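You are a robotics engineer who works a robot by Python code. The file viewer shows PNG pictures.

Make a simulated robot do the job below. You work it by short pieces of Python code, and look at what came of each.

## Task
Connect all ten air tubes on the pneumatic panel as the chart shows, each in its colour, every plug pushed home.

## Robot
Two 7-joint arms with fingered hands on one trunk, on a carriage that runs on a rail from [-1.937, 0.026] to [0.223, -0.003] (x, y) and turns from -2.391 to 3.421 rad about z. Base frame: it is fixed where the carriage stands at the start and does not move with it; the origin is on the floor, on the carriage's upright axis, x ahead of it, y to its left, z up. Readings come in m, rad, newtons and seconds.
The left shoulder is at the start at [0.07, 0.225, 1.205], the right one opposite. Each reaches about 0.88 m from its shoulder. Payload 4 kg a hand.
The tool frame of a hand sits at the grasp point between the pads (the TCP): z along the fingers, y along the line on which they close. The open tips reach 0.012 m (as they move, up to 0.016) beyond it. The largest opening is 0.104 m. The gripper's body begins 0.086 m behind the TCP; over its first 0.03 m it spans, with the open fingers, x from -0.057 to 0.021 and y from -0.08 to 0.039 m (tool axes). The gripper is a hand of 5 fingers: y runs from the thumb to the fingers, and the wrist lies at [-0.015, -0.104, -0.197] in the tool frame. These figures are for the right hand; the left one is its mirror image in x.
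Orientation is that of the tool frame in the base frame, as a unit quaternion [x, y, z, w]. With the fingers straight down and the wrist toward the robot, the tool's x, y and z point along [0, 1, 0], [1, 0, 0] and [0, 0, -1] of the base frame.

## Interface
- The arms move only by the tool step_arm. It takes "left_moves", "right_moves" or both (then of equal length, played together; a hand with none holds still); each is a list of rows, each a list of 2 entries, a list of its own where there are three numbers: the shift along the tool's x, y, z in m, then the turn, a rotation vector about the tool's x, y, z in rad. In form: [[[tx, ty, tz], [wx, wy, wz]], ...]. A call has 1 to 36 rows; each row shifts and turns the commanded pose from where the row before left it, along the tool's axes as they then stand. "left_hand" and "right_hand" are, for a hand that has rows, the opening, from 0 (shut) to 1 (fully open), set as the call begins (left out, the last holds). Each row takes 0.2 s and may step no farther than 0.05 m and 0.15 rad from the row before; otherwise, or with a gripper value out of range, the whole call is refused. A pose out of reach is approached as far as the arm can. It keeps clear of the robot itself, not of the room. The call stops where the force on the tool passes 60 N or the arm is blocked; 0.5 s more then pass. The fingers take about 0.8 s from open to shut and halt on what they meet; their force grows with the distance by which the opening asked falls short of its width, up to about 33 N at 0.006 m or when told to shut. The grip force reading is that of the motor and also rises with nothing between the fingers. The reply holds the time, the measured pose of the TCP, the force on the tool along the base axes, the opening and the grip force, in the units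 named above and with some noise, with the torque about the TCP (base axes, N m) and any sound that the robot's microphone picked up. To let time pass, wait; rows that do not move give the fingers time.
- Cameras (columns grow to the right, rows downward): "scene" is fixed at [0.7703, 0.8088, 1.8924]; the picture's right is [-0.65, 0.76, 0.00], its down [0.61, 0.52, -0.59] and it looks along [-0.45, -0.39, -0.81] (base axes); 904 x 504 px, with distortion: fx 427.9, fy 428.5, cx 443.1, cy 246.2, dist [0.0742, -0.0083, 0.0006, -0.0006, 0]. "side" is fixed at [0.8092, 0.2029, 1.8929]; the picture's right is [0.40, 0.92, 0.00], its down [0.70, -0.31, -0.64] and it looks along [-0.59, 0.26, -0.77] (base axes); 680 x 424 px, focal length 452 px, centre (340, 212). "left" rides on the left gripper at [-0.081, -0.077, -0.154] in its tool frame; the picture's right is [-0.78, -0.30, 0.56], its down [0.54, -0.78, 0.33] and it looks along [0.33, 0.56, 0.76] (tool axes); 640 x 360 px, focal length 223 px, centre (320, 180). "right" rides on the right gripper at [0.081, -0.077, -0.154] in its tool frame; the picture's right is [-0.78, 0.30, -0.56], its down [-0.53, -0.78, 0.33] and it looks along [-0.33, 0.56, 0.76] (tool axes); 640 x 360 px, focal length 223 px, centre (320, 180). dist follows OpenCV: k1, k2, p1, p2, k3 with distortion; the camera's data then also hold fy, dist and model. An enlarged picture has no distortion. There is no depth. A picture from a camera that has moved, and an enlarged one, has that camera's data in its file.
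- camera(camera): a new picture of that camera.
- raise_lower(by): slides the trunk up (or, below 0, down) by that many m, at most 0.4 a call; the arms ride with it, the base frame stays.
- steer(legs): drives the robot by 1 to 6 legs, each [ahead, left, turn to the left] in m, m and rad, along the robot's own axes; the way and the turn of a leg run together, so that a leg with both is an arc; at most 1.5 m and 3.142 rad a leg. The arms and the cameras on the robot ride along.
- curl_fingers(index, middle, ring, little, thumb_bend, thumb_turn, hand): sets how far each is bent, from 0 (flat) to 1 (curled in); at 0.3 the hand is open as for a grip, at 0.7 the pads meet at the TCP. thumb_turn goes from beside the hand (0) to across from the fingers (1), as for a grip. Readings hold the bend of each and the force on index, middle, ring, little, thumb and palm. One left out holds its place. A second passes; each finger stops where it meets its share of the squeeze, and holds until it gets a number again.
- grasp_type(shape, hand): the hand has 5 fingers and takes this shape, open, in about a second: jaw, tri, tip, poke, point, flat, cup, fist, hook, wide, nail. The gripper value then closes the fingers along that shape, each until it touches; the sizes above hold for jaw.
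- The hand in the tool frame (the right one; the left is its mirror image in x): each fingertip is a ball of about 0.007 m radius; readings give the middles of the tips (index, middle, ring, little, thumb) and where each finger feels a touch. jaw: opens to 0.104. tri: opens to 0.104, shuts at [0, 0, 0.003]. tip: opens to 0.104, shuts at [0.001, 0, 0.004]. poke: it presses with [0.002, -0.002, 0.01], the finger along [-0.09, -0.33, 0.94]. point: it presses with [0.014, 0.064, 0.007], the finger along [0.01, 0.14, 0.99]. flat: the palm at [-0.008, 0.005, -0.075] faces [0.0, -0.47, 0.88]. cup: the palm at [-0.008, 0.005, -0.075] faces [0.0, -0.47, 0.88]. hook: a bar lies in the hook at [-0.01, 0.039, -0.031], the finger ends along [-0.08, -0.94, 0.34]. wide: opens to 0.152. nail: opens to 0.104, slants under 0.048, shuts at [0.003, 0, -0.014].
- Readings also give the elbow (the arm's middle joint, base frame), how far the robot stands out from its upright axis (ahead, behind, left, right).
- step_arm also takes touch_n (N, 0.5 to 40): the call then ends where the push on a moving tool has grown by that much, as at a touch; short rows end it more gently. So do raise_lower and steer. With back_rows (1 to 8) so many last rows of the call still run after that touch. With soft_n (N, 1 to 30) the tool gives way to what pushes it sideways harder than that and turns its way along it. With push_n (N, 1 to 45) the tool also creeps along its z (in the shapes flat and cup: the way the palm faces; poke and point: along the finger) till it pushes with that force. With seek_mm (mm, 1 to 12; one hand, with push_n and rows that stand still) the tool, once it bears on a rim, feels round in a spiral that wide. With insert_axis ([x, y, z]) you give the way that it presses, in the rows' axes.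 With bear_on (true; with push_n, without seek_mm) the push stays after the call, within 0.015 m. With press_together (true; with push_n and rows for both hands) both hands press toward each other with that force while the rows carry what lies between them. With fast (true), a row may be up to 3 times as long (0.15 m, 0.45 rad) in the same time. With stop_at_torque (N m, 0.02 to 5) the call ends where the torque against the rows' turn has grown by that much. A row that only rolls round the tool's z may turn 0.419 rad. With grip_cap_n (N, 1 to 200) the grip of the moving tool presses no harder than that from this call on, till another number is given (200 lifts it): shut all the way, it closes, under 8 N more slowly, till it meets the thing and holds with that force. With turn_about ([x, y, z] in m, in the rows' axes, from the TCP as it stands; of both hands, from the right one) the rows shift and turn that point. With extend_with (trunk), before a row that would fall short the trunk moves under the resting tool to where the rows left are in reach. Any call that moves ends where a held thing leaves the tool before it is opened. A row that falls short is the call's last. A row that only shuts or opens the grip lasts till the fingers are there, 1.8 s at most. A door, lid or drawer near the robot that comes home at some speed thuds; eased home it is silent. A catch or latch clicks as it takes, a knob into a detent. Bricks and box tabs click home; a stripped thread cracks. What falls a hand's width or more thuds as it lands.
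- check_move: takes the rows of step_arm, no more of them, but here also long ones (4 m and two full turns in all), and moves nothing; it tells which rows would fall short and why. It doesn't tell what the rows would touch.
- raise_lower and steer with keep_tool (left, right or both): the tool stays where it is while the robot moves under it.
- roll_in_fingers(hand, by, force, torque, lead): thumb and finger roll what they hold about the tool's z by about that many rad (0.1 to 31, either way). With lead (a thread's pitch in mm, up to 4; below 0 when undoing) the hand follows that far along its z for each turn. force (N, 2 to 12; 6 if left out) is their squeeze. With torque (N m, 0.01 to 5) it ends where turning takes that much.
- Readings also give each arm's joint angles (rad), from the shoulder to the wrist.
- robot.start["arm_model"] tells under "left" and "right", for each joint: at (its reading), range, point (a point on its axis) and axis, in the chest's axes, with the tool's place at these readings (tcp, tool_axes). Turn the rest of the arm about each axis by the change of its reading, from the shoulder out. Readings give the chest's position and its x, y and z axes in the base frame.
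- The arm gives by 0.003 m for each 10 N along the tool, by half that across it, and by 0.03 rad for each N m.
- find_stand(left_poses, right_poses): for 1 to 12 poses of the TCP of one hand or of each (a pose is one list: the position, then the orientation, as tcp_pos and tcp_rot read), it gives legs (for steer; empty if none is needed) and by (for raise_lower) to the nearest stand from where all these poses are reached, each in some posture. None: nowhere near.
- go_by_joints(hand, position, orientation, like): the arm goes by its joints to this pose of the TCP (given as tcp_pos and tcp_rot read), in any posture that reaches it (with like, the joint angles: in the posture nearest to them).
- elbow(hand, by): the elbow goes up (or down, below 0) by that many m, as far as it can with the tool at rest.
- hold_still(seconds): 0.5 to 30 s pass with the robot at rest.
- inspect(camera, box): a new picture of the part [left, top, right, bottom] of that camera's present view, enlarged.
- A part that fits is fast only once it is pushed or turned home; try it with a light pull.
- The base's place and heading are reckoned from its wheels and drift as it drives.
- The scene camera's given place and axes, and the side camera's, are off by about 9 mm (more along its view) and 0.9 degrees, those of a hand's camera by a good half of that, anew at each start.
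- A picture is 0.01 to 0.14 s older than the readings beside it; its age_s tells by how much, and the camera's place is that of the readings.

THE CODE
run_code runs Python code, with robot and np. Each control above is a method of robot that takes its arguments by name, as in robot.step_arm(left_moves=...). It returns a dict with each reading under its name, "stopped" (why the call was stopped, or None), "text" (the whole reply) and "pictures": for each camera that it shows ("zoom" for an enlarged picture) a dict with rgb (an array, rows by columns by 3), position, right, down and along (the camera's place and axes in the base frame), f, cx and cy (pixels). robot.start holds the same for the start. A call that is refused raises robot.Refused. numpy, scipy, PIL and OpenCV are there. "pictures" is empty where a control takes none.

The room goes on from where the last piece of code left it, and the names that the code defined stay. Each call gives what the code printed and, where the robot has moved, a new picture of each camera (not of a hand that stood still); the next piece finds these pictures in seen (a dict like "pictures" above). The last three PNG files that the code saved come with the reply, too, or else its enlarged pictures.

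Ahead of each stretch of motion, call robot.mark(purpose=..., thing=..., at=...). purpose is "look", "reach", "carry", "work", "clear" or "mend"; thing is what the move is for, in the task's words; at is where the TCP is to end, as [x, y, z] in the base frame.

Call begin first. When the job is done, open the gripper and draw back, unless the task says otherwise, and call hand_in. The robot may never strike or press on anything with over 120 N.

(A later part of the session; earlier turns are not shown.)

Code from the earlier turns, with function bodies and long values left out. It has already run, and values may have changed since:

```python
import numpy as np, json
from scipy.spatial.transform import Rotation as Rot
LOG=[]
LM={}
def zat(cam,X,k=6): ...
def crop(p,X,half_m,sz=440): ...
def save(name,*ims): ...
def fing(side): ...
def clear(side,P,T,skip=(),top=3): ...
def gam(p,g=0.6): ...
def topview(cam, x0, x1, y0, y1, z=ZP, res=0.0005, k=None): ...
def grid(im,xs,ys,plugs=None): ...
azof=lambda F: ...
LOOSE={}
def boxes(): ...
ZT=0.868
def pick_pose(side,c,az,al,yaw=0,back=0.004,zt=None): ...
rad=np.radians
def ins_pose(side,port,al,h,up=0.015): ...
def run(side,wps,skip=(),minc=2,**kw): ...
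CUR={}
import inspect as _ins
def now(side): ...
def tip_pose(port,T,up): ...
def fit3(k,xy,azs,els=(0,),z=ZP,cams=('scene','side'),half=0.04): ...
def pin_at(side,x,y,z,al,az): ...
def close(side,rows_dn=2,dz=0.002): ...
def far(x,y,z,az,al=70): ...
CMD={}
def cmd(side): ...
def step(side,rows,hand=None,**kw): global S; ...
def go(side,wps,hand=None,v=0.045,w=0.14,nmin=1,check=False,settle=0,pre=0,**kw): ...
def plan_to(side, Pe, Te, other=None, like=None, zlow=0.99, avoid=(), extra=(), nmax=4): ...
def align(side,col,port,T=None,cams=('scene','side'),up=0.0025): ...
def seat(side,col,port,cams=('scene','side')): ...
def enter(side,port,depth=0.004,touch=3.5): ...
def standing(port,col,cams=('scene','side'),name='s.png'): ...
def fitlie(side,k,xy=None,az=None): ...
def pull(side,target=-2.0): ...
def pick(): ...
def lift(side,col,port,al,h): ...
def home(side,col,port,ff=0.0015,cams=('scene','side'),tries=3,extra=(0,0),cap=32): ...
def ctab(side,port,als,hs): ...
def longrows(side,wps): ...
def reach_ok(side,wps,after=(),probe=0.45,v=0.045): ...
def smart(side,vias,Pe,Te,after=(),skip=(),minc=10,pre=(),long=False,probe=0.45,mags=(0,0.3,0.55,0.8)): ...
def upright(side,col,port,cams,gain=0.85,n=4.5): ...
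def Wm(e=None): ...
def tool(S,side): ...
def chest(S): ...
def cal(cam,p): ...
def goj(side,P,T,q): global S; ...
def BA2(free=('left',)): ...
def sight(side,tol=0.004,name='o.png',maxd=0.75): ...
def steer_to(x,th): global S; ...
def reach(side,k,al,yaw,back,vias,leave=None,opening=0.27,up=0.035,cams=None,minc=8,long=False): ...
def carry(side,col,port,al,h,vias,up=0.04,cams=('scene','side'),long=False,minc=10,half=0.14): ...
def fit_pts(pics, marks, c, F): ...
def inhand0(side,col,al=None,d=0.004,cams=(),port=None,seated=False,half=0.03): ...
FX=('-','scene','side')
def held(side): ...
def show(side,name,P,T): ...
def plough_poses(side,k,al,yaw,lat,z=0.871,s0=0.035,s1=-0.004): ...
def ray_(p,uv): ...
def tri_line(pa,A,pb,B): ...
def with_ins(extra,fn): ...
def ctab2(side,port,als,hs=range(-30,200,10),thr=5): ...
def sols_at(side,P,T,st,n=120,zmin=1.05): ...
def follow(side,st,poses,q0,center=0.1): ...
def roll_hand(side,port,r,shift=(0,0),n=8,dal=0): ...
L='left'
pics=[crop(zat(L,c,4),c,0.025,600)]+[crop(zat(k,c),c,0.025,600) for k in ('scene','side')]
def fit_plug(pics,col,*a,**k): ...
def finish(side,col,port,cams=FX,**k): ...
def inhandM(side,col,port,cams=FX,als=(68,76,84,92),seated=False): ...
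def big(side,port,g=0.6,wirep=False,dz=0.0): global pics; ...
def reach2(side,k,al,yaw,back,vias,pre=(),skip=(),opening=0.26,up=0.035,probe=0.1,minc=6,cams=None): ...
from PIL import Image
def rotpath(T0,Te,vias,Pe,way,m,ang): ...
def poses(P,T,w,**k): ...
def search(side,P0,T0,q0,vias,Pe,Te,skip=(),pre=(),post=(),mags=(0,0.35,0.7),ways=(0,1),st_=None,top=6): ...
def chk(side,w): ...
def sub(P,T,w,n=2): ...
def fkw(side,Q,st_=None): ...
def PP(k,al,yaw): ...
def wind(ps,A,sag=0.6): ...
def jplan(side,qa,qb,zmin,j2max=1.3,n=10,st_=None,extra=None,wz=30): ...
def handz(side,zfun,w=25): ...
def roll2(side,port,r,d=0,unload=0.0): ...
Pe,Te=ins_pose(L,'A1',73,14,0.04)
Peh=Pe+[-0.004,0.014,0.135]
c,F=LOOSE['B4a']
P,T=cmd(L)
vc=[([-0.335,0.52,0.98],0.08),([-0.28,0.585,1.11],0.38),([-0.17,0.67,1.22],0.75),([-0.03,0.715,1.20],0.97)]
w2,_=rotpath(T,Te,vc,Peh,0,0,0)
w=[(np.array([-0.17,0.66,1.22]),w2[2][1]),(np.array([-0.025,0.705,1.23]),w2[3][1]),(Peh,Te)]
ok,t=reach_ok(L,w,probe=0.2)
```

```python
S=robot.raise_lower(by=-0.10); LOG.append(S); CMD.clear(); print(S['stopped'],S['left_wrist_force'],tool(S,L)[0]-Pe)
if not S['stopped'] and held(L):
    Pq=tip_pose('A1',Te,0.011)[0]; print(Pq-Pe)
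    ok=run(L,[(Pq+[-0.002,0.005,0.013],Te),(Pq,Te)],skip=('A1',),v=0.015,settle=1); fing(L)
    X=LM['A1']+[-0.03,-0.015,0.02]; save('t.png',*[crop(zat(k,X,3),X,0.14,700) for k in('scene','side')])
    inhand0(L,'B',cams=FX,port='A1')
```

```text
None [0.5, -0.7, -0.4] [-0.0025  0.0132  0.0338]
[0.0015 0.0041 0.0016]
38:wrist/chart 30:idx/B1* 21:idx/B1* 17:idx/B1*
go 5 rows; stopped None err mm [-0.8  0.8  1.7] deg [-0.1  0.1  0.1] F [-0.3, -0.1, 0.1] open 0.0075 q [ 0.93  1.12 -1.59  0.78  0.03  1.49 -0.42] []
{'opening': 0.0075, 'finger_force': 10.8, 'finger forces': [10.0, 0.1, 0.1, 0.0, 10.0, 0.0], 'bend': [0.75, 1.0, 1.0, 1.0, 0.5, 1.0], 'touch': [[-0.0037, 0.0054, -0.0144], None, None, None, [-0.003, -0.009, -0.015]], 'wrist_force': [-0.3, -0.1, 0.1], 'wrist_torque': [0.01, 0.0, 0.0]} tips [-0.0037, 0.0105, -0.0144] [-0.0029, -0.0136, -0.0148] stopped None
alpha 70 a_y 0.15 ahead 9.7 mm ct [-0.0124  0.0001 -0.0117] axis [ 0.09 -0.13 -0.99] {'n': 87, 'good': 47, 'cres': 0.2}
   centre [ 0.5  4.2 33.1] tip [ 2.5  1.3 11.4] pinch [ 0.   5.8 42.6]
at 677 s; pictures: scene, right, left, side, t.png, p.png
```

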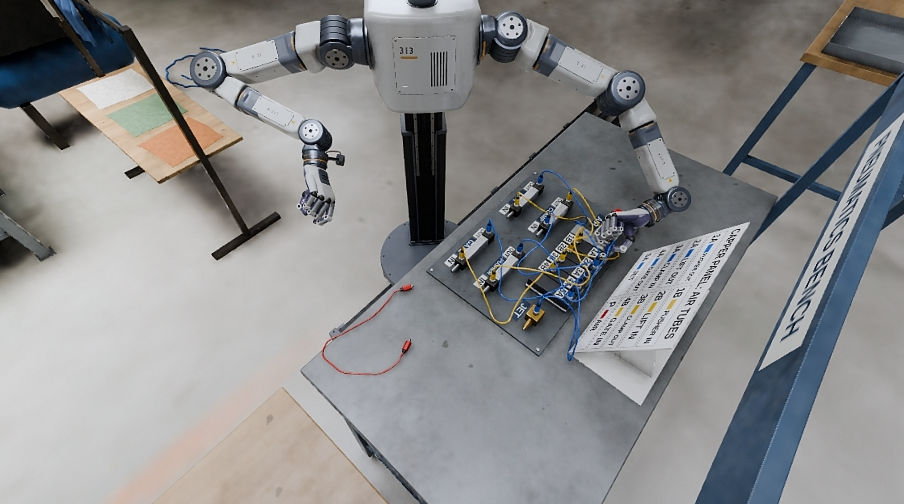

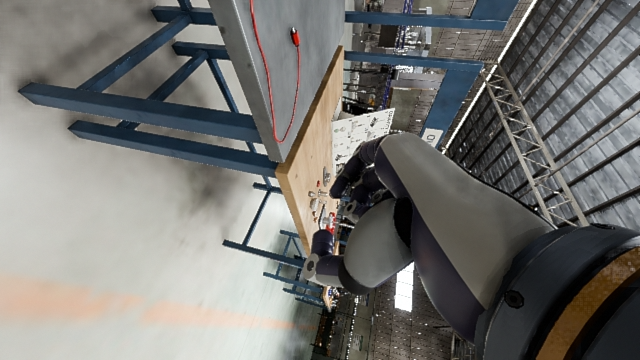

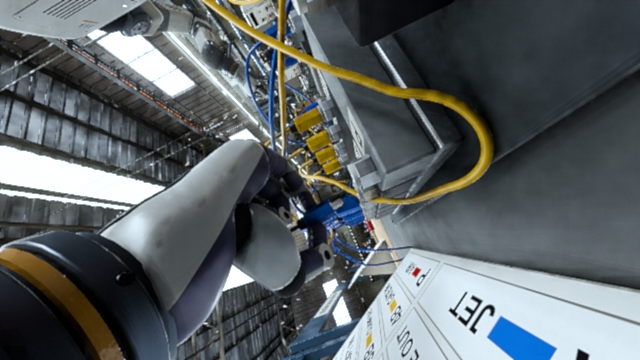

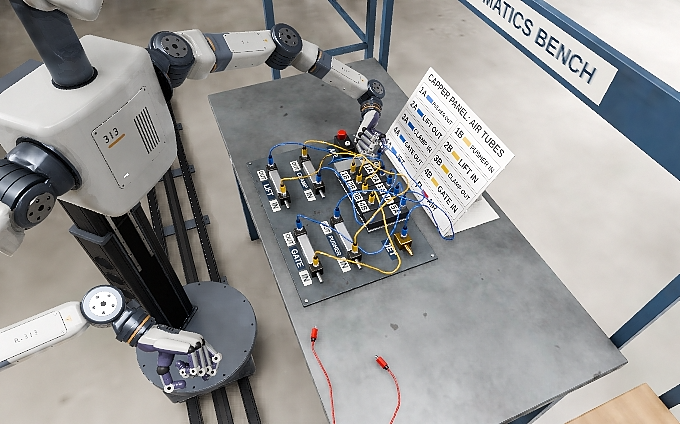

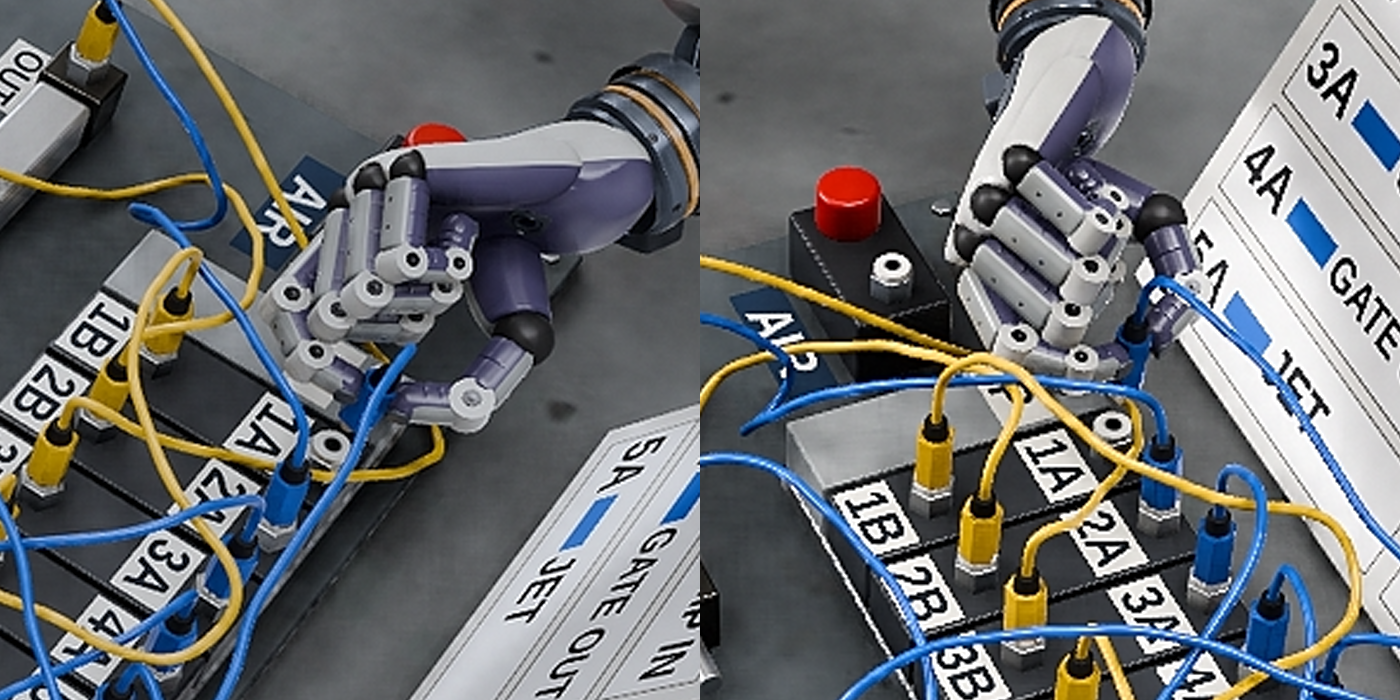

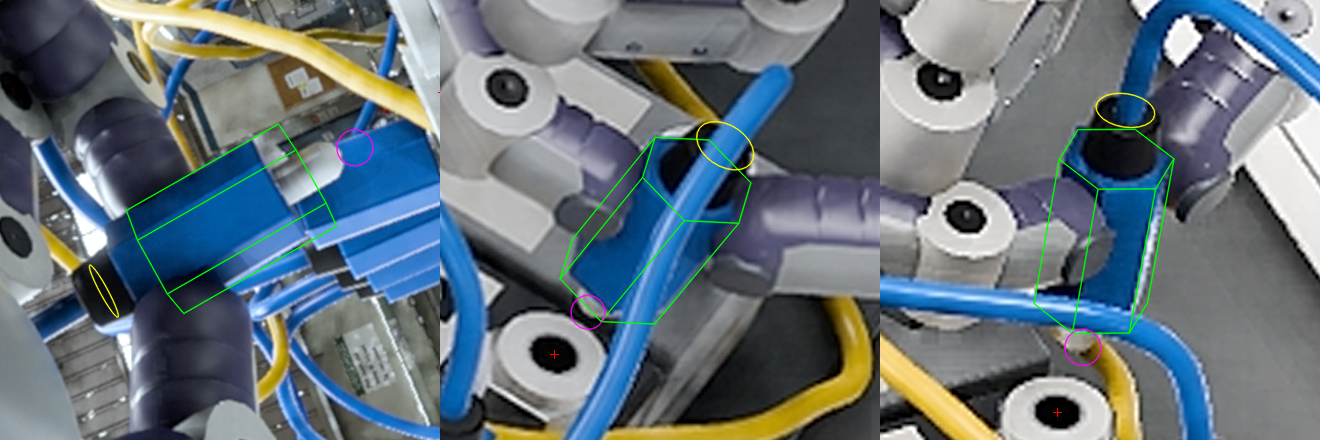

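```python
T=cmd(L)[1]; print(clear(L,*tip_pose('A1',T,-0.010),skip=('A1',),top=4))
Pt,_=tip_pose('A1',T,0.002); go(L,[(Pt+[0.0005,0,0],T)],v=0.006,settle=1)
inhand0(L,'B',cams=FX,port='A1'); big(L,'A1',False,0.006)
```

```text
[(14, 'idx', 'B1*'), (21, 'cam', 'plate'), (23, 'thumb', 'manifold'), (24, 'idx', 'manifold')]
go 3 rows; stopped None err mm [-1.   0.5  0.2] deg [-0.1  0.1  0. ] F [0.1, 0.4, 0.0] open 0.0072 q [ 0.91  1.1  -1.58  0.74  0.03  1.51 -0.44] []
alpha 72 a_y 0.06 ahead 8.4 mm ct [-0.012  -0.0005 -0.0112] axis [ 0.03 -0.05 -1.  ] {'n': 105, 'good': 61, 'cres': 0.2}
   centre [-2.2  4.  24.2] tip [-1.5  2.8  2.2] pinch [-2.5  4.9 32.6]
at 678 s; pictures: scene, left, side, p.png
```

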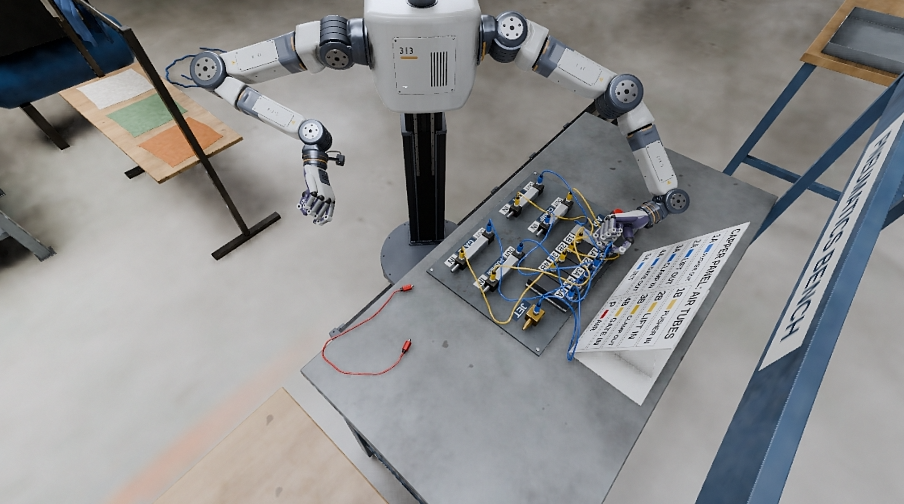

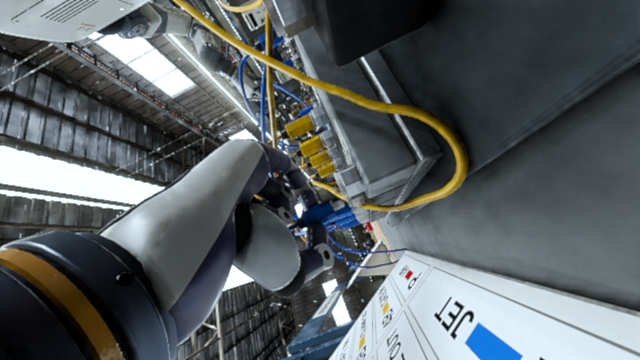

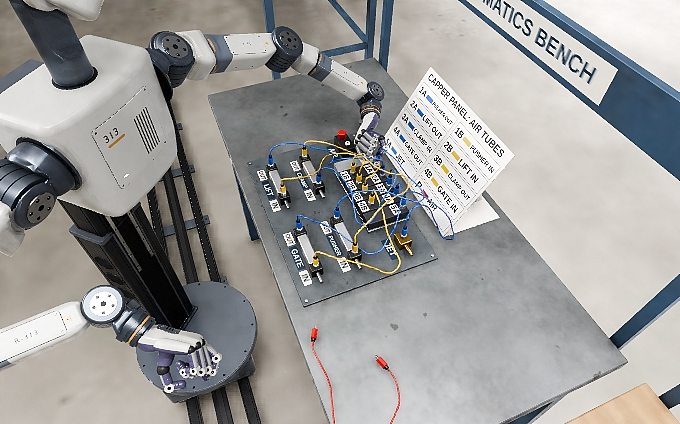

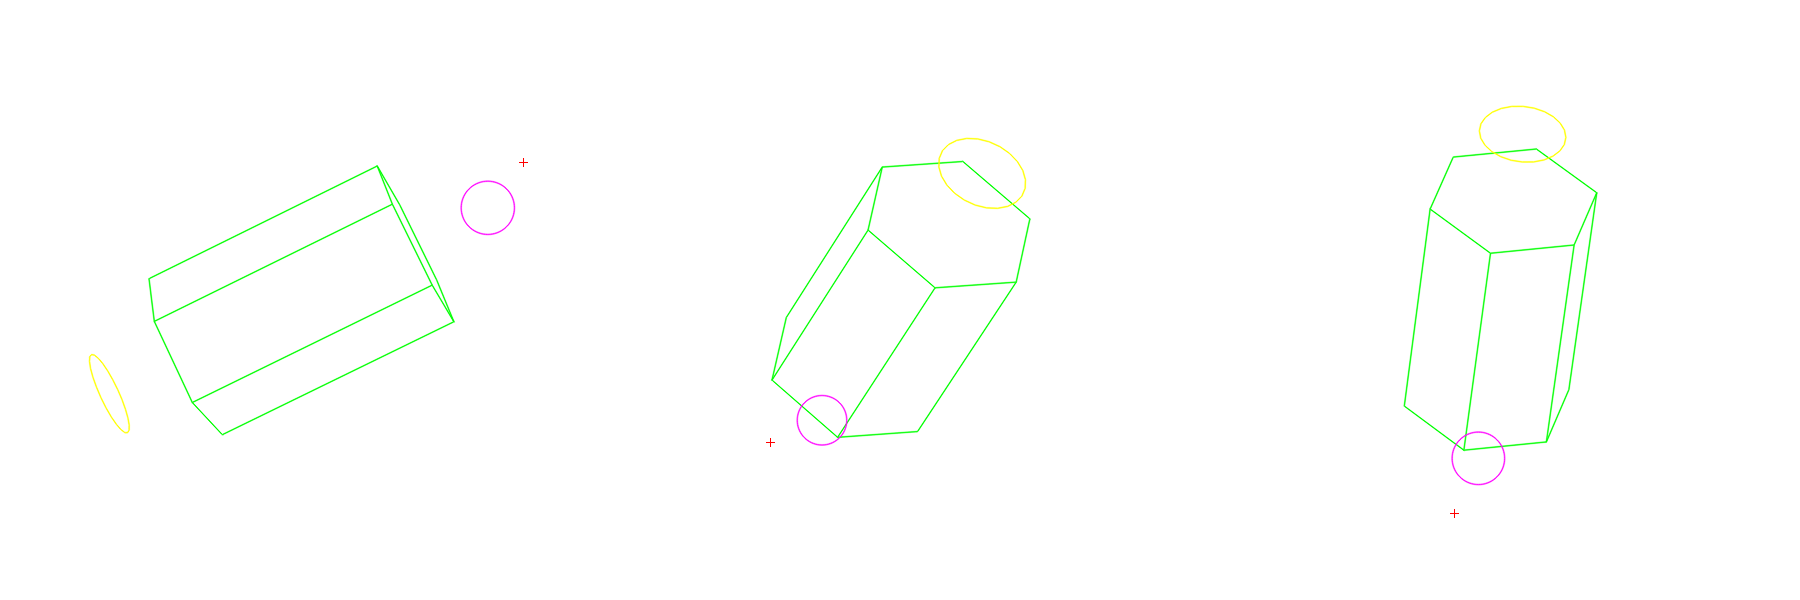

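```python
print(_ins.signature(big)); big(L,'A1',wirep=True,dz=0.006)
save('t.png',*[gam(p_,0.8) for p_ in pics])
```

```text
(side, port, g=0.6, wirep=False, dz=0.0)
at 678 s; pictures: p.png, t.png
```

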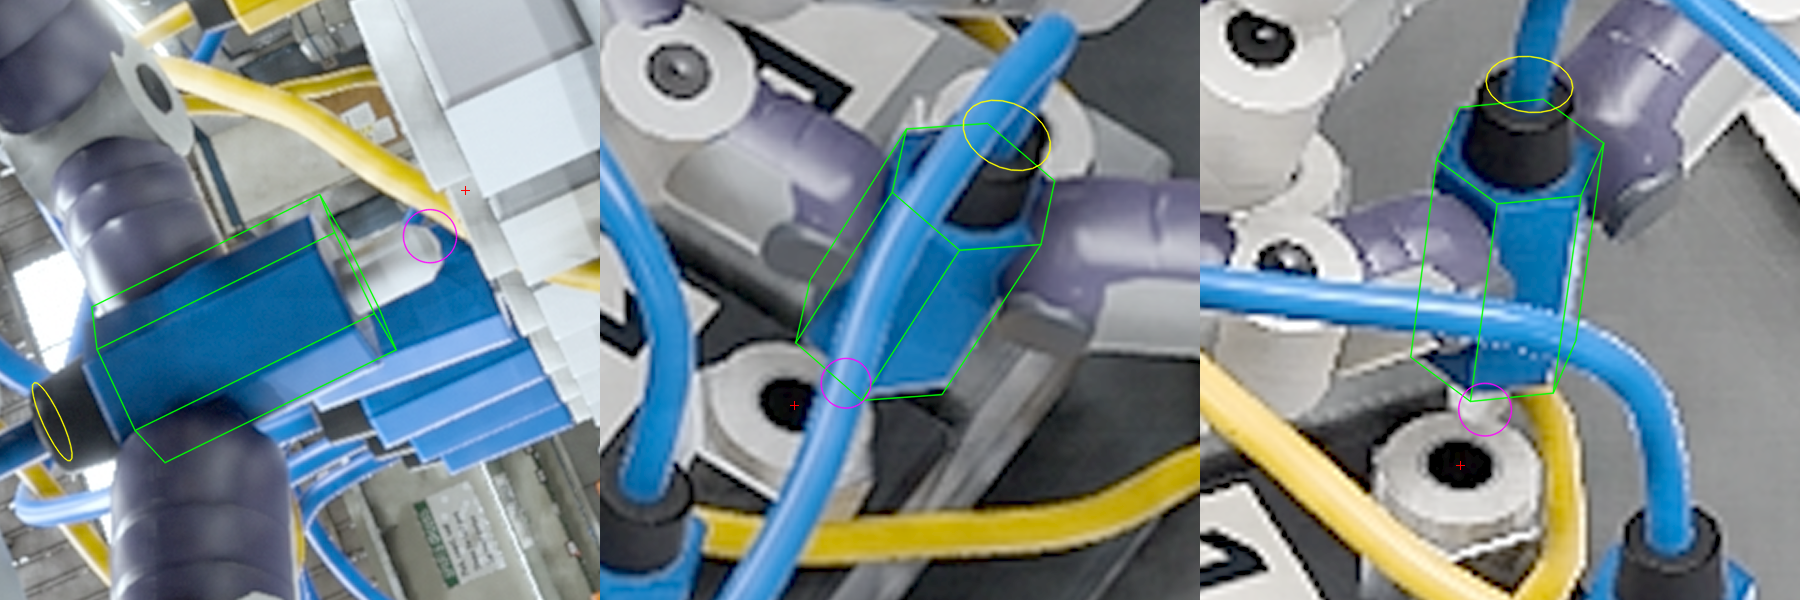

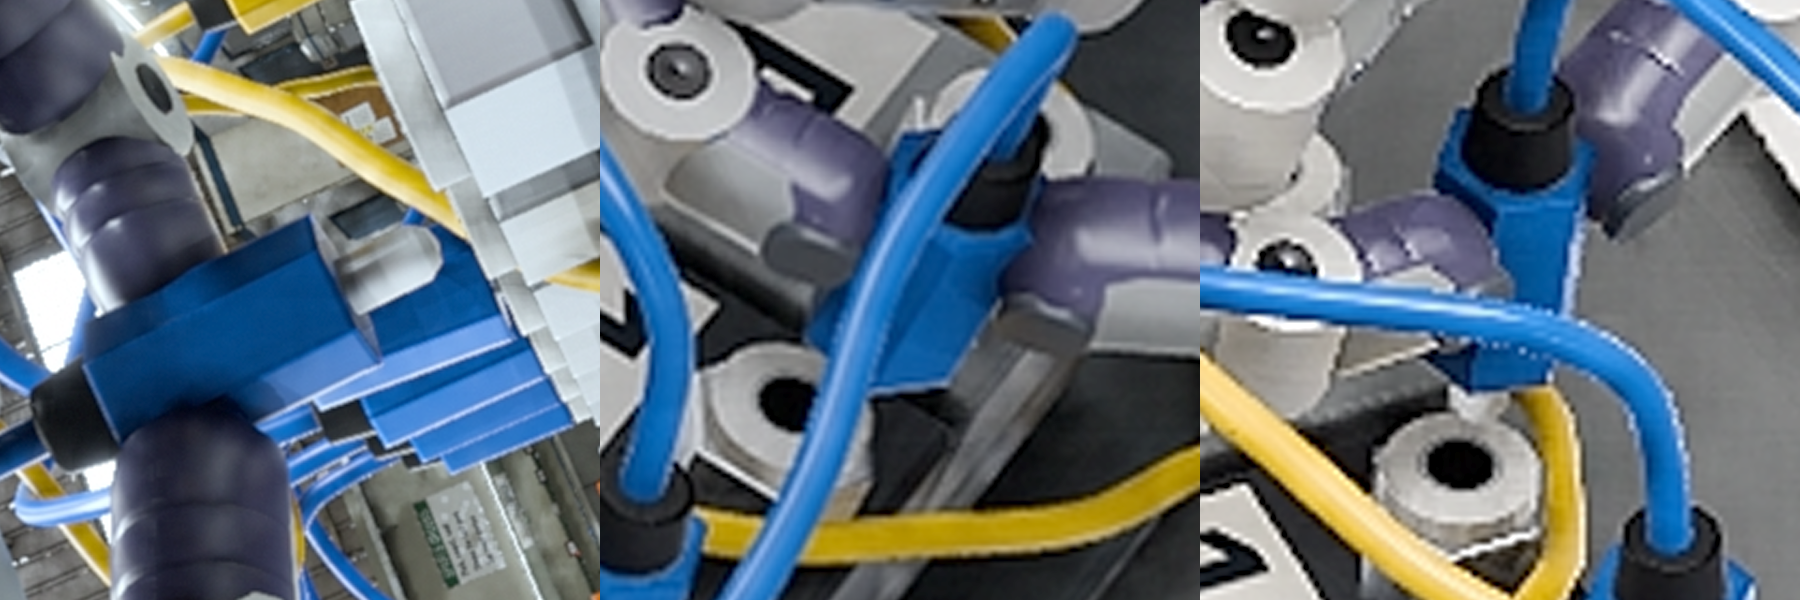

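```python
ok=seat(L,'B','A1',cams=FX); print(ok)
```

```text
enter None tip [-1.  -1.5 -3.5] F [0.8, -0.4, 1.8] [10.7, 0.0, 0.1, 0.0, 10.5, 0.0]
alpha 71 a_y -0.01 ahead 8.8 mm ct [-0.0102 -0.0015 -0.0105] axis [ 0.03  0.01 -1.  ] {'n': 104, 'good': 52, 'cres': 0.6}
   centre [-0.8  1.  20. ] tip [-0.2  1.3 -1.9] pinch [-2.2  1.  28.8]
None [1.3, -0.7, 5.1]
alpha 74 a_y -0.03 ahead 6.7 mm ct [-0.0087 -0.0005 -0.0128] axis [-0.03  0.02 -1.  ] {'n': 117, 'good': 64, 'cres': 0.4}
   centre [ 0.9 -1.2 19. ] tip [ 0.3 -0.8 -3. ] pinch [ 1.   0.1 25.7]
True
at 680 s; pictures: scene, left, side, p.png
```

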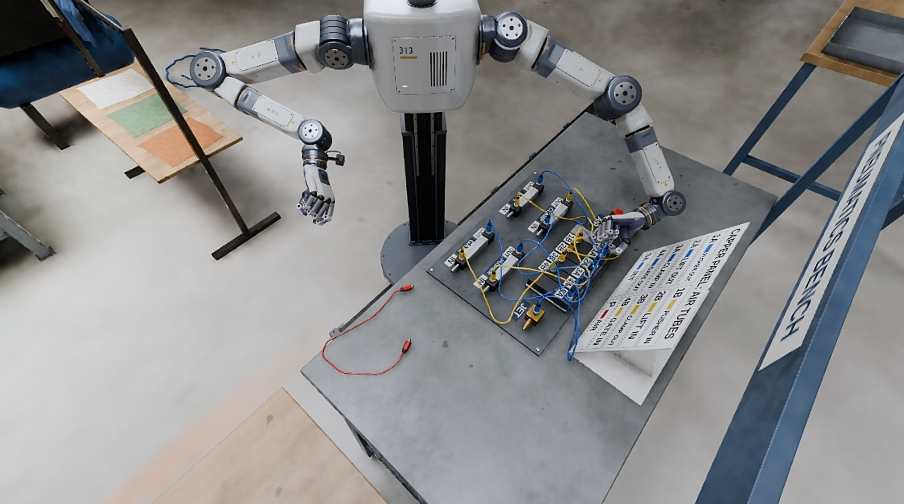

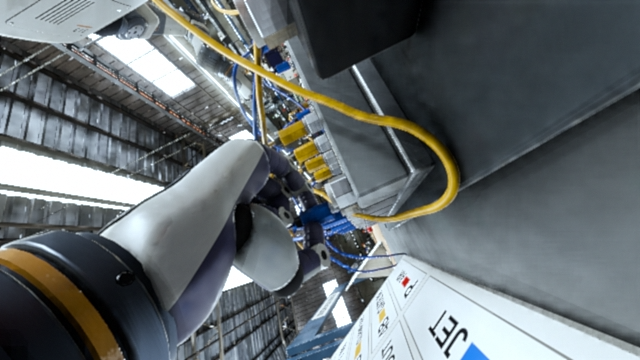

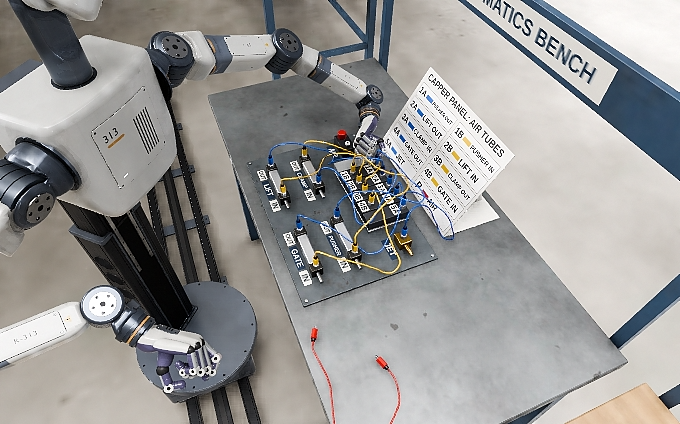

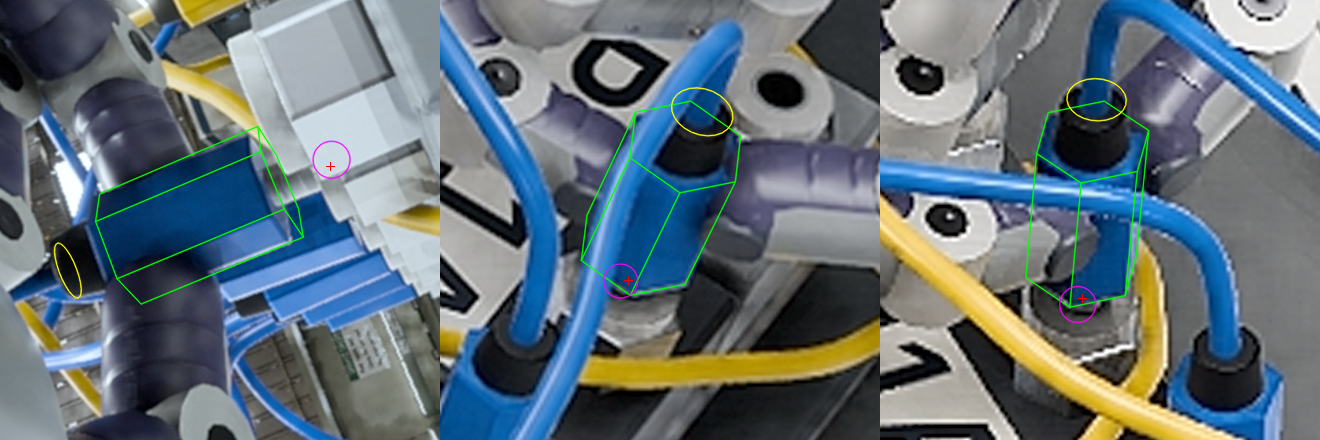

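```python
P,T=tool(S,L); X0=LM['A1']-[0,0,0.002]; ax=np.cross([0,0,1.],np.r_[T[:2,1],0]); ax/=-np.linalg.norm(ax)
Rr=Rot.from_rotvec(ax*0.07+T[:,1]*-0.035).as_matrix(); cl=clear(L,X0+Rr@(P-X0)-[0,0,0.010],Rr@T,('A1',),3); print(cl)
if cl[0][0]>=8:
    roll2(L,'A1',0.07,-0.035); sn=finish(L,'B','A1',ff=0.0015); print(sn)
```

```text
[(12, 'idx', 'B1*'), (13, 'cam', 'plate'), (16, 'thumb', 'manifold')]
roll None [1.0, 0.1, 2.5] [ 0.24 -0.97  0.07]
push None [1.4, -5.7, 20.9] [32.9, 0.0, 0.0, 0.0, 27.8, 0.0] 0.0061 pinch off [ 0.7  2.5 19.9] ['heard: snap']
alpha 73 a_y -0.09 ahead 8.0 mm ct [-0.0093  0.0009 -0.0129] axis [-0.03  0.01 -1.  ] {'n': 96, 'good': 52, 'cres': 0.1}
   centre [ 0.2  0.4 11.9] tip [ -0.5   0.5 -10.1] pinch [ 0.7  2.5 19.9]
{'opening': 0.0061, 'finger_force': 31.8, 'finger forces': [32.9, 0.0, 0.0, 0.0, 27.8, 0.0], 'bend': [0.75, 1.0, 1.0, 1.0, 0.5, 1.0], 'touch': [[-0.0028, 0.0064, -0.0145], None, None, None, [-0.0005, -0.0076, -0.0159]], 'wrist_force': [1.4, -5.7, 20.9], 'wrist_torque': [-0.14, 0.27, 0.07]} tips [-0.0027, 0.0098, -0.0133] [0.0002, -0.0108, -0.016] stopped None
pull [ 1.4 -5.7 20.9] [ 0.3 -2.9  6.6] [0.4, 0.3, -2.6] k 1642 pinch rose 0.7
alpha 72 a_y -0.09 ahead 8.7 mm ct [-0.0107 -0.0005 -0.0116] axis [-0.02  0.01 -1.  ] {'n': 93, 'good': 47, 'cres': 0.3}
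   centre [-0.1  0.1 11.8] tip [ -0.6   0.4 -10.2] pinch [-0.5  1.5 20.6]
True
at 685 s; pictures: scene, left, side, p.png
```

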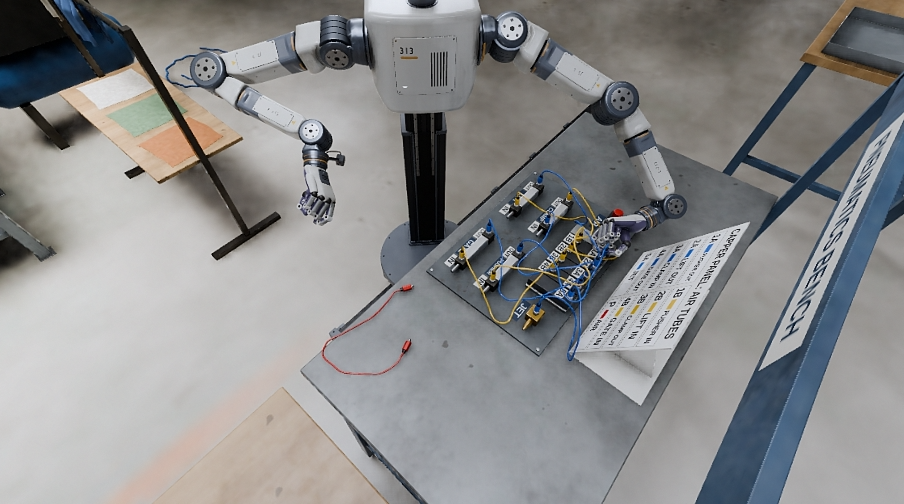

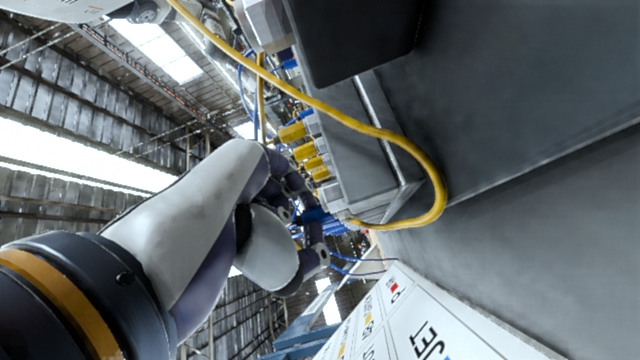

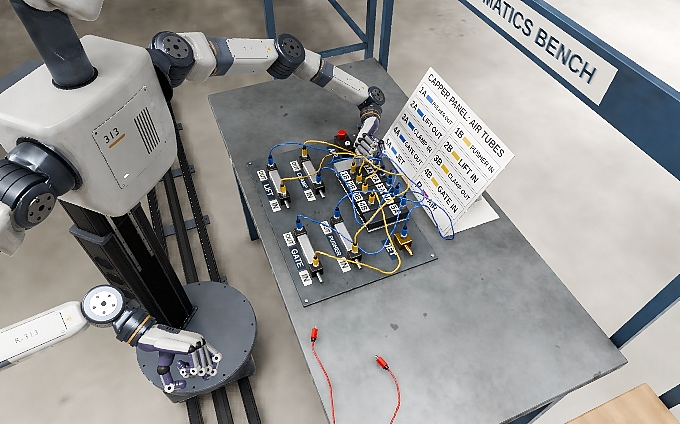

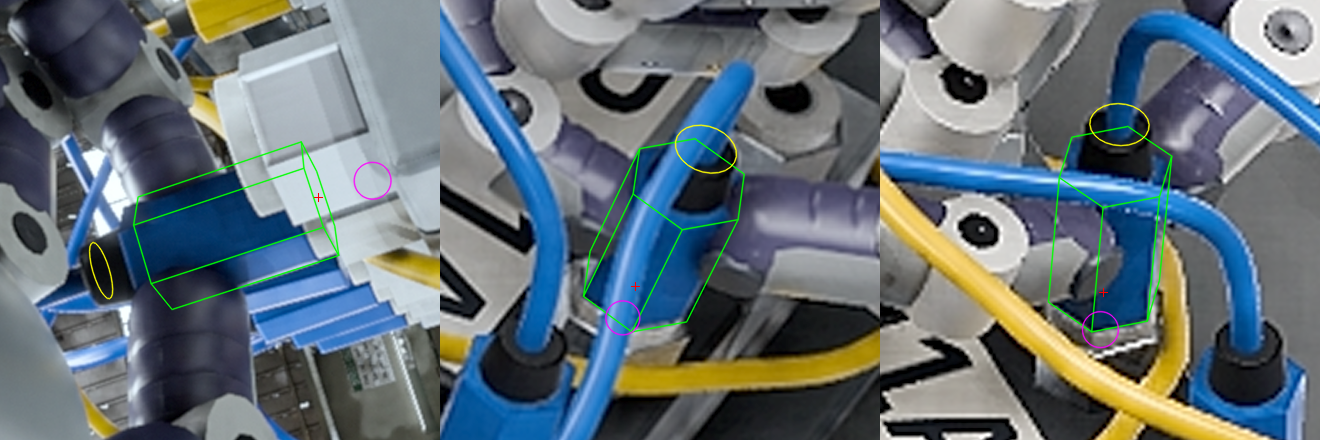

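```python
LOOSE.pop('B4a',None)
ims=fit3('R1',LOOSE['R1'][0],(152,))+fit3('R2',LOOSE['R2'][0],(197,)); save('p.png',*ims)
im,xs,ys=topview('scene',0.2,0.75,0.2,0.65); Image.fromarray(grid(im,xs,ys,LOOSE)).save('a.png')
def btn(side,P,T):
    return [c for c in clear(side,P,T,skip=[b[0] for b in boxes() if b[0]!='BUTTON'],top=3) if c[2]=='BUTTON'][:1]
def tabAIR(side,port,als,hs,thr=4):
    for al in als:
        out=[]
        for h in hs:
            Pq,Tq=ins_pose(side,port,al,h,0.017); c=clear(side,Pq,Tq,skip=(port,),top=1)[0]
            if c[0]>=thr: b=btn(side,Pq,Tq); out.append('%d:%d%s/%s(b%s)'%(h,c[0],c[1][0],c[2][:3],b[0][0] if b else '-'))
        print(side,port,al,' '.join(out))
tabAIR(L,'P',(62,68,74),range(0,70,8))
with_ins(['P'],lambda:(tabAIR(L,'AIR',(56,62,68,74),range(-90,200,10)),tabAIR('right','AIR',(56,62,68,74),range(-90,200,10))))
```

```text
R1 [0.3544 0.3356 0.8665] az 152 el -1 {'n': 160, 'good': 131, 'cres': 0.2}
R2 [0.4812 0.4544 0.8664] az 196 el -2 {'n': 136, 'good': 113, 'cres': None}
left P 62 0:8w/cha(b45) 8:19t/man(b45) 16:18t/man(b42) 24:18t/man(b40) 32:18t/man(b29) 40:16i/A1*(b24) 48:11i/A1*(b19) 56:6i/A1*(b25)
left P 68 0:9w/cha(b39) 8:18t/man(b37) 16:18t/man(b33) 24:18t/man(b33) 32:18t/man(b28) 40:16i/A1*(b23) 48:10c/air(b17) 56:6i/A1*(b23)
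left P 74 0:10w/cha(b34) 8:18t/man(b29) 16:11c/pla(b25) 24:10c/pla(b24) 32:9c/pla(b19) 40:9c/pla(b18) 48:6c/air(b14) 56:6i/A1*(b20)
left AIR 56 -30:5w/cha(b10) -20:14i/BUT(b14) -10:18i/BUT(b18) 0:19t/air(b19) 10:15t/BUT(b15) 20:11t/BUT(b11) 30:7t/BUT(b7) 40:4t/BUT(b4) 130:6t/BUT(b6) 140:10t/BUT(b10) 170:13p/P*(b18) 180:8p/P*(b21)
left AIR 62 -30:4w/cha(b10) -20:14i/BUT(b14) -10:16p/BUT(b16) 0:16p/BUT(b16) 10:15t/BUT(b15) 20:11t/BUT(b11) 30:7t/BUT(b7) 40:4t/BUT(b4) 130:6t/BUT(b6) 140:10t/BUT(b10) 170:9p/P*(b18)
left AIR 68 -30:6w/cha(b9) -20:10p/BUT(b10) -10:10p/BUT(b10) 0:10p/BUT(b10) 10:12t/BUT(b12) 20:8t/BUT(b8) 30:5t/BUT(b5) 130:4c/cyl(b6) 170:7p/P*(b18)
left AIR 74 -30:4p/BUT(b4) -20:4p/BUT(b4) -10:4p/BUT(b4) 0:4p/BUT(b4) 10:7p/BUT(b7) 20:4t/BUT(b4)
right AIR 56 -40:4t/BUT(b4) -30:7t/BUT(b7) -20:11t/BUT(b11) -10:15t/BUT(b15) 0:19t/air(b19) 10:18i/BUT(b18) 20:14i/BUT(b14) 30:10i/BUT(b10) 40:5i/BUT(b5) 180:7t/P*(b21) 190:9p/P*(b18)
right AIR 62 -40:4t/BUT(b4) -30:7t/BUT(b7) -20:11t/BUT(b11) -10:15t/BUT(b15) 0:16p/BUT(b16) 10:16p/BUT(b16) 20:14i/BUT(b14) 30:10i/BUT(b10) 40:5i/BUT(b5)
right AIR 68 -30:5t/BUT(b5) -20:8t/BUT(b8) -10:12t/BUT(b12) 0:10p/BUT(b10) 10:10p/BUT(b10) 20:10p/BUT(b10) 30:9i/BUT(b9) 40:5i/BUT(b5)
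right AIR 74 -20:4t/BUT(b4) -10:7p/BUT(b7) 0:4p/BUT(b4) 10:4p/BUT(b4) 20:4p/BUT(b4) 30:4p/BUT(b4) 40:4c/pla(b5)
at 685 s; pictures: p.png, a.png
```

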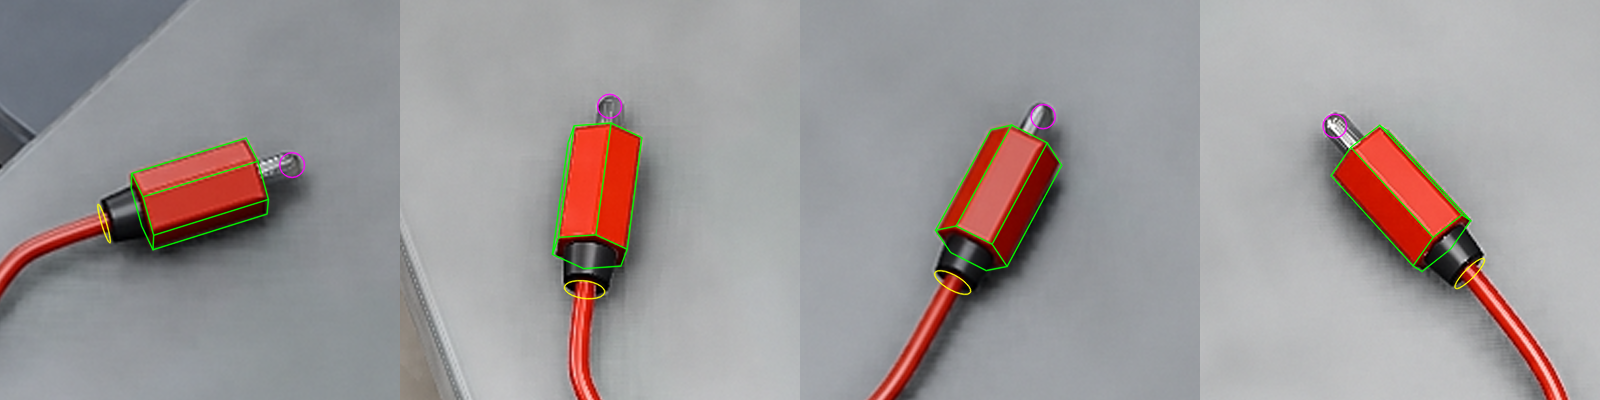

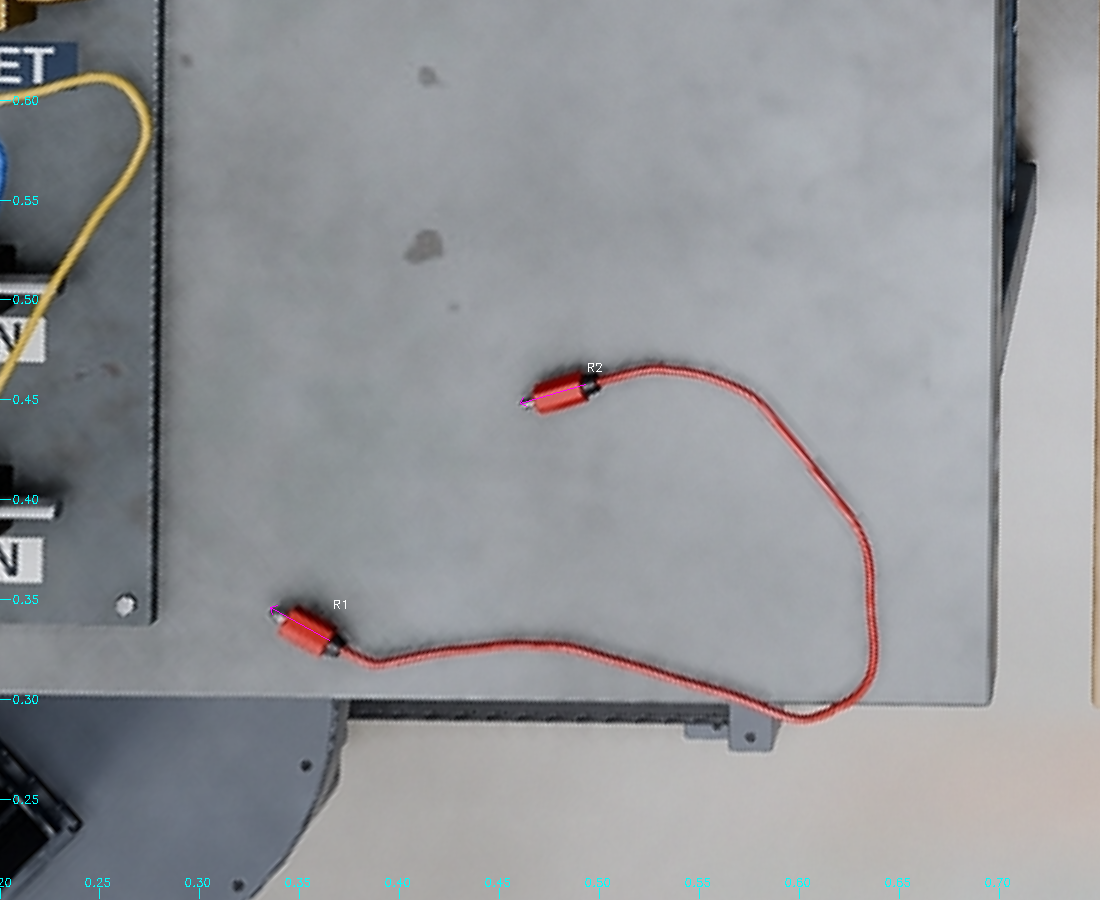

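```python
with_ins(['AIR'],lambda:tabAIR(L,'P',(62,68,74),range(-8,70,8)))
def best(side,P,T,st_,pos=True):
    o=[x for x in sols_at(side,P,T,st_,n=60) if (x[0][5]>0)==pos and x[0][1]<1.6 and x[0][2]<0.3]
    return '%.2f %s'%(o[0][2],o[0][0].round(1).tolist()) if o else '--'
c,F=LOOSE['R2']; PR,TR=pick_pose(L,c,rad(azof(F)),rad(62),0,0.005,zt=ZT)
for x,th in ((0.2,0.8),(0.2,0.5),(0.1,0.5),(0.1,0.2),(0.0,0.2),(0.2,0.2)):
    print('pick',x,th,best(L,PR,TR,(x,th,1.40)),best(L,PR,TR,(x,th,1.44)))
tg={'P':ins_pose(L,'P',68,16,0.014),'AIR':ins_pose(L,'AIR',60,0,0.014),'pk':pick_pose(L,np.array([-0.46,0.5,0.867]),rad(205),rad(62),0,0.005,zt=ZT)}
for x,th,z in ((-0.098,0.795,1.31),(-0.2,0.8,1.31),(-0.2,0.8,1.28),(-0.28,0.7,1.31),(-0.35,0.6,1.31),(-0.3,0.5,1.31)):
    print(x,th,z,[k+' '+best(L,*v,(x,th,z)) for k,v in tg.items()])
```

```text
left P 62 0:7p/AIR(b45) 8:6p/AIR(b45) 16:8p/AIR(b42) 24:8p/AIR(b40) 32:6p/AIR(b29) 40:7p/AIR(b24) 48:6t/AIR(b19) 56:5t/AIR(b25)
left P 68 
left P 74 
pick 0.2 0.8 -- --
pick 0.2 0.5 0.37 [0.9, 0.4, -1.5, 0.4, -1.1, 1.6, 1.4] --
pick 0.1 0.5 -- --
pick 0.1 0.2 -- --
pick 0.0 0.2 -- --
pick 0.2 0.2 0.65 [0.7, 0.9, -1.4, 0.9, -1.0, 1.4, 1.5] 0.62 [0.7, 0.8, -1.4, 0.7, -0.9, 1.4, 1.4]
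-0.098 0.795 1.31 ['P 0.50 [0.7, 1.1, -1.2, 0.7, -0.2, 1.5, -0.3]', 'AIR 0.26 [0.9, 1.2, -1.8, 0.7, -0.2, 1.7, -0.5]', 'pk 0.63 [0.3, 1.5, -1.3, 1.3, -1.0, 1.4, 0.8]']
-0.2 0.8 1.31 ['P 0.67 [0.8, 1.0, -1.3, 0.8, -0.3, 1.3, -0.2]', 'AIR 0.42 [0.9, 1.1, -1.5, 0.8, -0.4, 1.6, -0.3]', 'pk 0.57 [0.5, 1.5, -1.3, 1.4, -1.1, 1.4, 1.1]']
-0.2 0.8 1.28 ['P 0.70 [0.8, 1.1, -1.2, 0.9, -0.3, 1.3, -0.2]', 'AIR 0.43 [0.9, 1.2, -1.4, 0.9, -0.4, 1.6, -0.2]', 'pk 0.54 [0.5, 1.5, -1.3, 1.5, -1.1, 1.5, 1.1]']
-0.28 0.7 1.31 ['P 0.78 [0.8, 1.0, -1.2, 0.8, -0.2, 1.2, -0.2]', 'AIR 0.54 [0.9, 1.1, -1.4, 0.9, -0.3, 1.5, -0.2]', 'pk 0.63 [0.5, 1.5, -1.3, 1.5, -1.1, 1.4, 1.2]']
-0.35 0.6 1.31 ['P 0.79 [0.8, 1.0, -1.2, 0.8, -0.2, 1.2, -0.2]', 'AIR 0.61 [0.8, 1.1, -1.3, 0.9, -0.4, 1.4, -0.2]', 'pk 0.69 [0.5, 1.5, -1.3, 1.5, -1.0, 1.3, 1.3]']
-0.3 0.5 1.31 ['P 0.82 [0.5, 1.3, -1.1, 1.0, -0.0, 1.2, -0.3]', 'AIR 0.58 [0.5, 1.4, -1.2, 1.0, -0.2, 1.4, -0.3]', 'pk --']
at 685 s; pictures: none, as the robot has not moved
```

```python
c,F=LOOSE['R1']
for yaw in (0,15):
    PR,TR=pick_pose(L,c,rad(azof(F)),rad(62),rad(yaw),0.005,zt=ZT); print(yaw,clear(L,PR,TR,('table',),2))
    for x,th in ((0.2,0.6),(0.1,0.5),(0.1,0.3),(0.0,0.3),(0.0,0.1),(-0.1,0.0),(-0.1,-0.2)):
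        print('  ',x,th,best(L,PR,TR,(x,th,1.31)),best(L,PR,TR,(x,th,1.44)))
print(S['stands out'],S['right_tcp_pos'],S['right_elbow'])
im,xs,ys=topview('scene',-0.8,1.0,-1.0,0.4,z=0.9,res=0.002); Image.fromarray(im).save('a.png')
```

```text
0 [(64, 'idx', 'plate'), (73, 'thumb', 'plate')]
   0.2 0.6 0.47 [1.1, 0.6, -1.8, 1.6, -1.3, 1.5, 1.6] 0.58 [0.9, 0.4, -1.9, 1.1, -1.4, 1.4, 1.4]
   0.1 0.5 0.43 [1.2, 0.5, -1.8, 1.3, -1.2, 1.6, 1.5] 0.48 [0.9, 0.2, -1.8, 0.8, -1.3, 1.5, 1.3]
   0.1 0.3 0.49 [1.1, 0.8, -1.7, 1.5, -1.3, 1.5, 1.6] 0.55 [0.8, 0.5, -1.7, 1.0, -1.4, 1.5, 1.4]
   0.0 0.3 0.38 [1.2, 0.5, -1.8, 1.0, -1.1, 1.6, 1.4] --
   0.0 0.1 0.46 [1.1, 0.8, -1.7, 1.3, -1.2, 1.5, 1.5] 0.50 [0.8, 0.5, -1.6, 0.7, -1.3, 1.5, 1.2]
   -0.1 0.0 0.34 [1.1, 0.6, -1.7, 0.8, -1.1, 1.7, 1.3] --
   -0.1 -0.2 0.43 [1.0, 1.0, -1.6, 1.1, -1.1, 1.6, 1.4] 0.13 [0.8, 0.5, -1.5, 0.2, -1.2, 1.6, 0.9]
15 [(69, 'idx', 'plate'), (70, 'thumb', 'plate')]
   0.2 0.6 0.54 [1.1, 0.7, -1.7, 1.6, -1.3, 1.5, 1.8] 0.64 [0.9, 0.5, -1.8, 1.1, -1.3, 1.4, 1.5]
   0.1 0.5 0.51 [1.1, 0.5, -1.7, 1.3, -1.2, 1.5, 1.7] 0.52 [0.9, 0.3, -1.6, 0.8, -1.3, 1.5, 1.4]
   0.1 0.3 0.58 [1.0, 0.8, -1.6, 1.5, -1.2, 1.4, 1.7] 0.63 [0.8, 0.6, -1.6, 1.0, -1.3, 1.4, 1.5]
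   0.0 0.3 0.47 [1.1, 0.6, -1.7, 1.1, -1.1, 1.5, 1.6] 0.16 [0.9, 0.1, -1.5, 0.2, -1.3, 1.6, 1.2]
   0.0 0.1 0.55 [1.0, 0.9, -1.6, 1.3, -1.1, 1.5, 1.7] 0.57 [0.8, 0.6, -1.5, 0.7, -1.2, 1.4, 1.4]
   -0.1 0.0 0.43 [1.1, 0.7, -1.6, 0.9, -1.0, 1.6, 1.5] --
   -0.1 -0.2 0.52 [0.9, 1.0, -1.5, 1.1, -1.0, 1.5, 1.5] 0.20 [0.8, 0.6, -1.4, 0.2, -1.0, 1.6, 1.1]
[0.553, 1.516, 1.574, 0.629] [0.4407, 0.0721, 1.0324] [0.3482, -0.3388, 1.2266]
at 685 s; pictures: a.png
```

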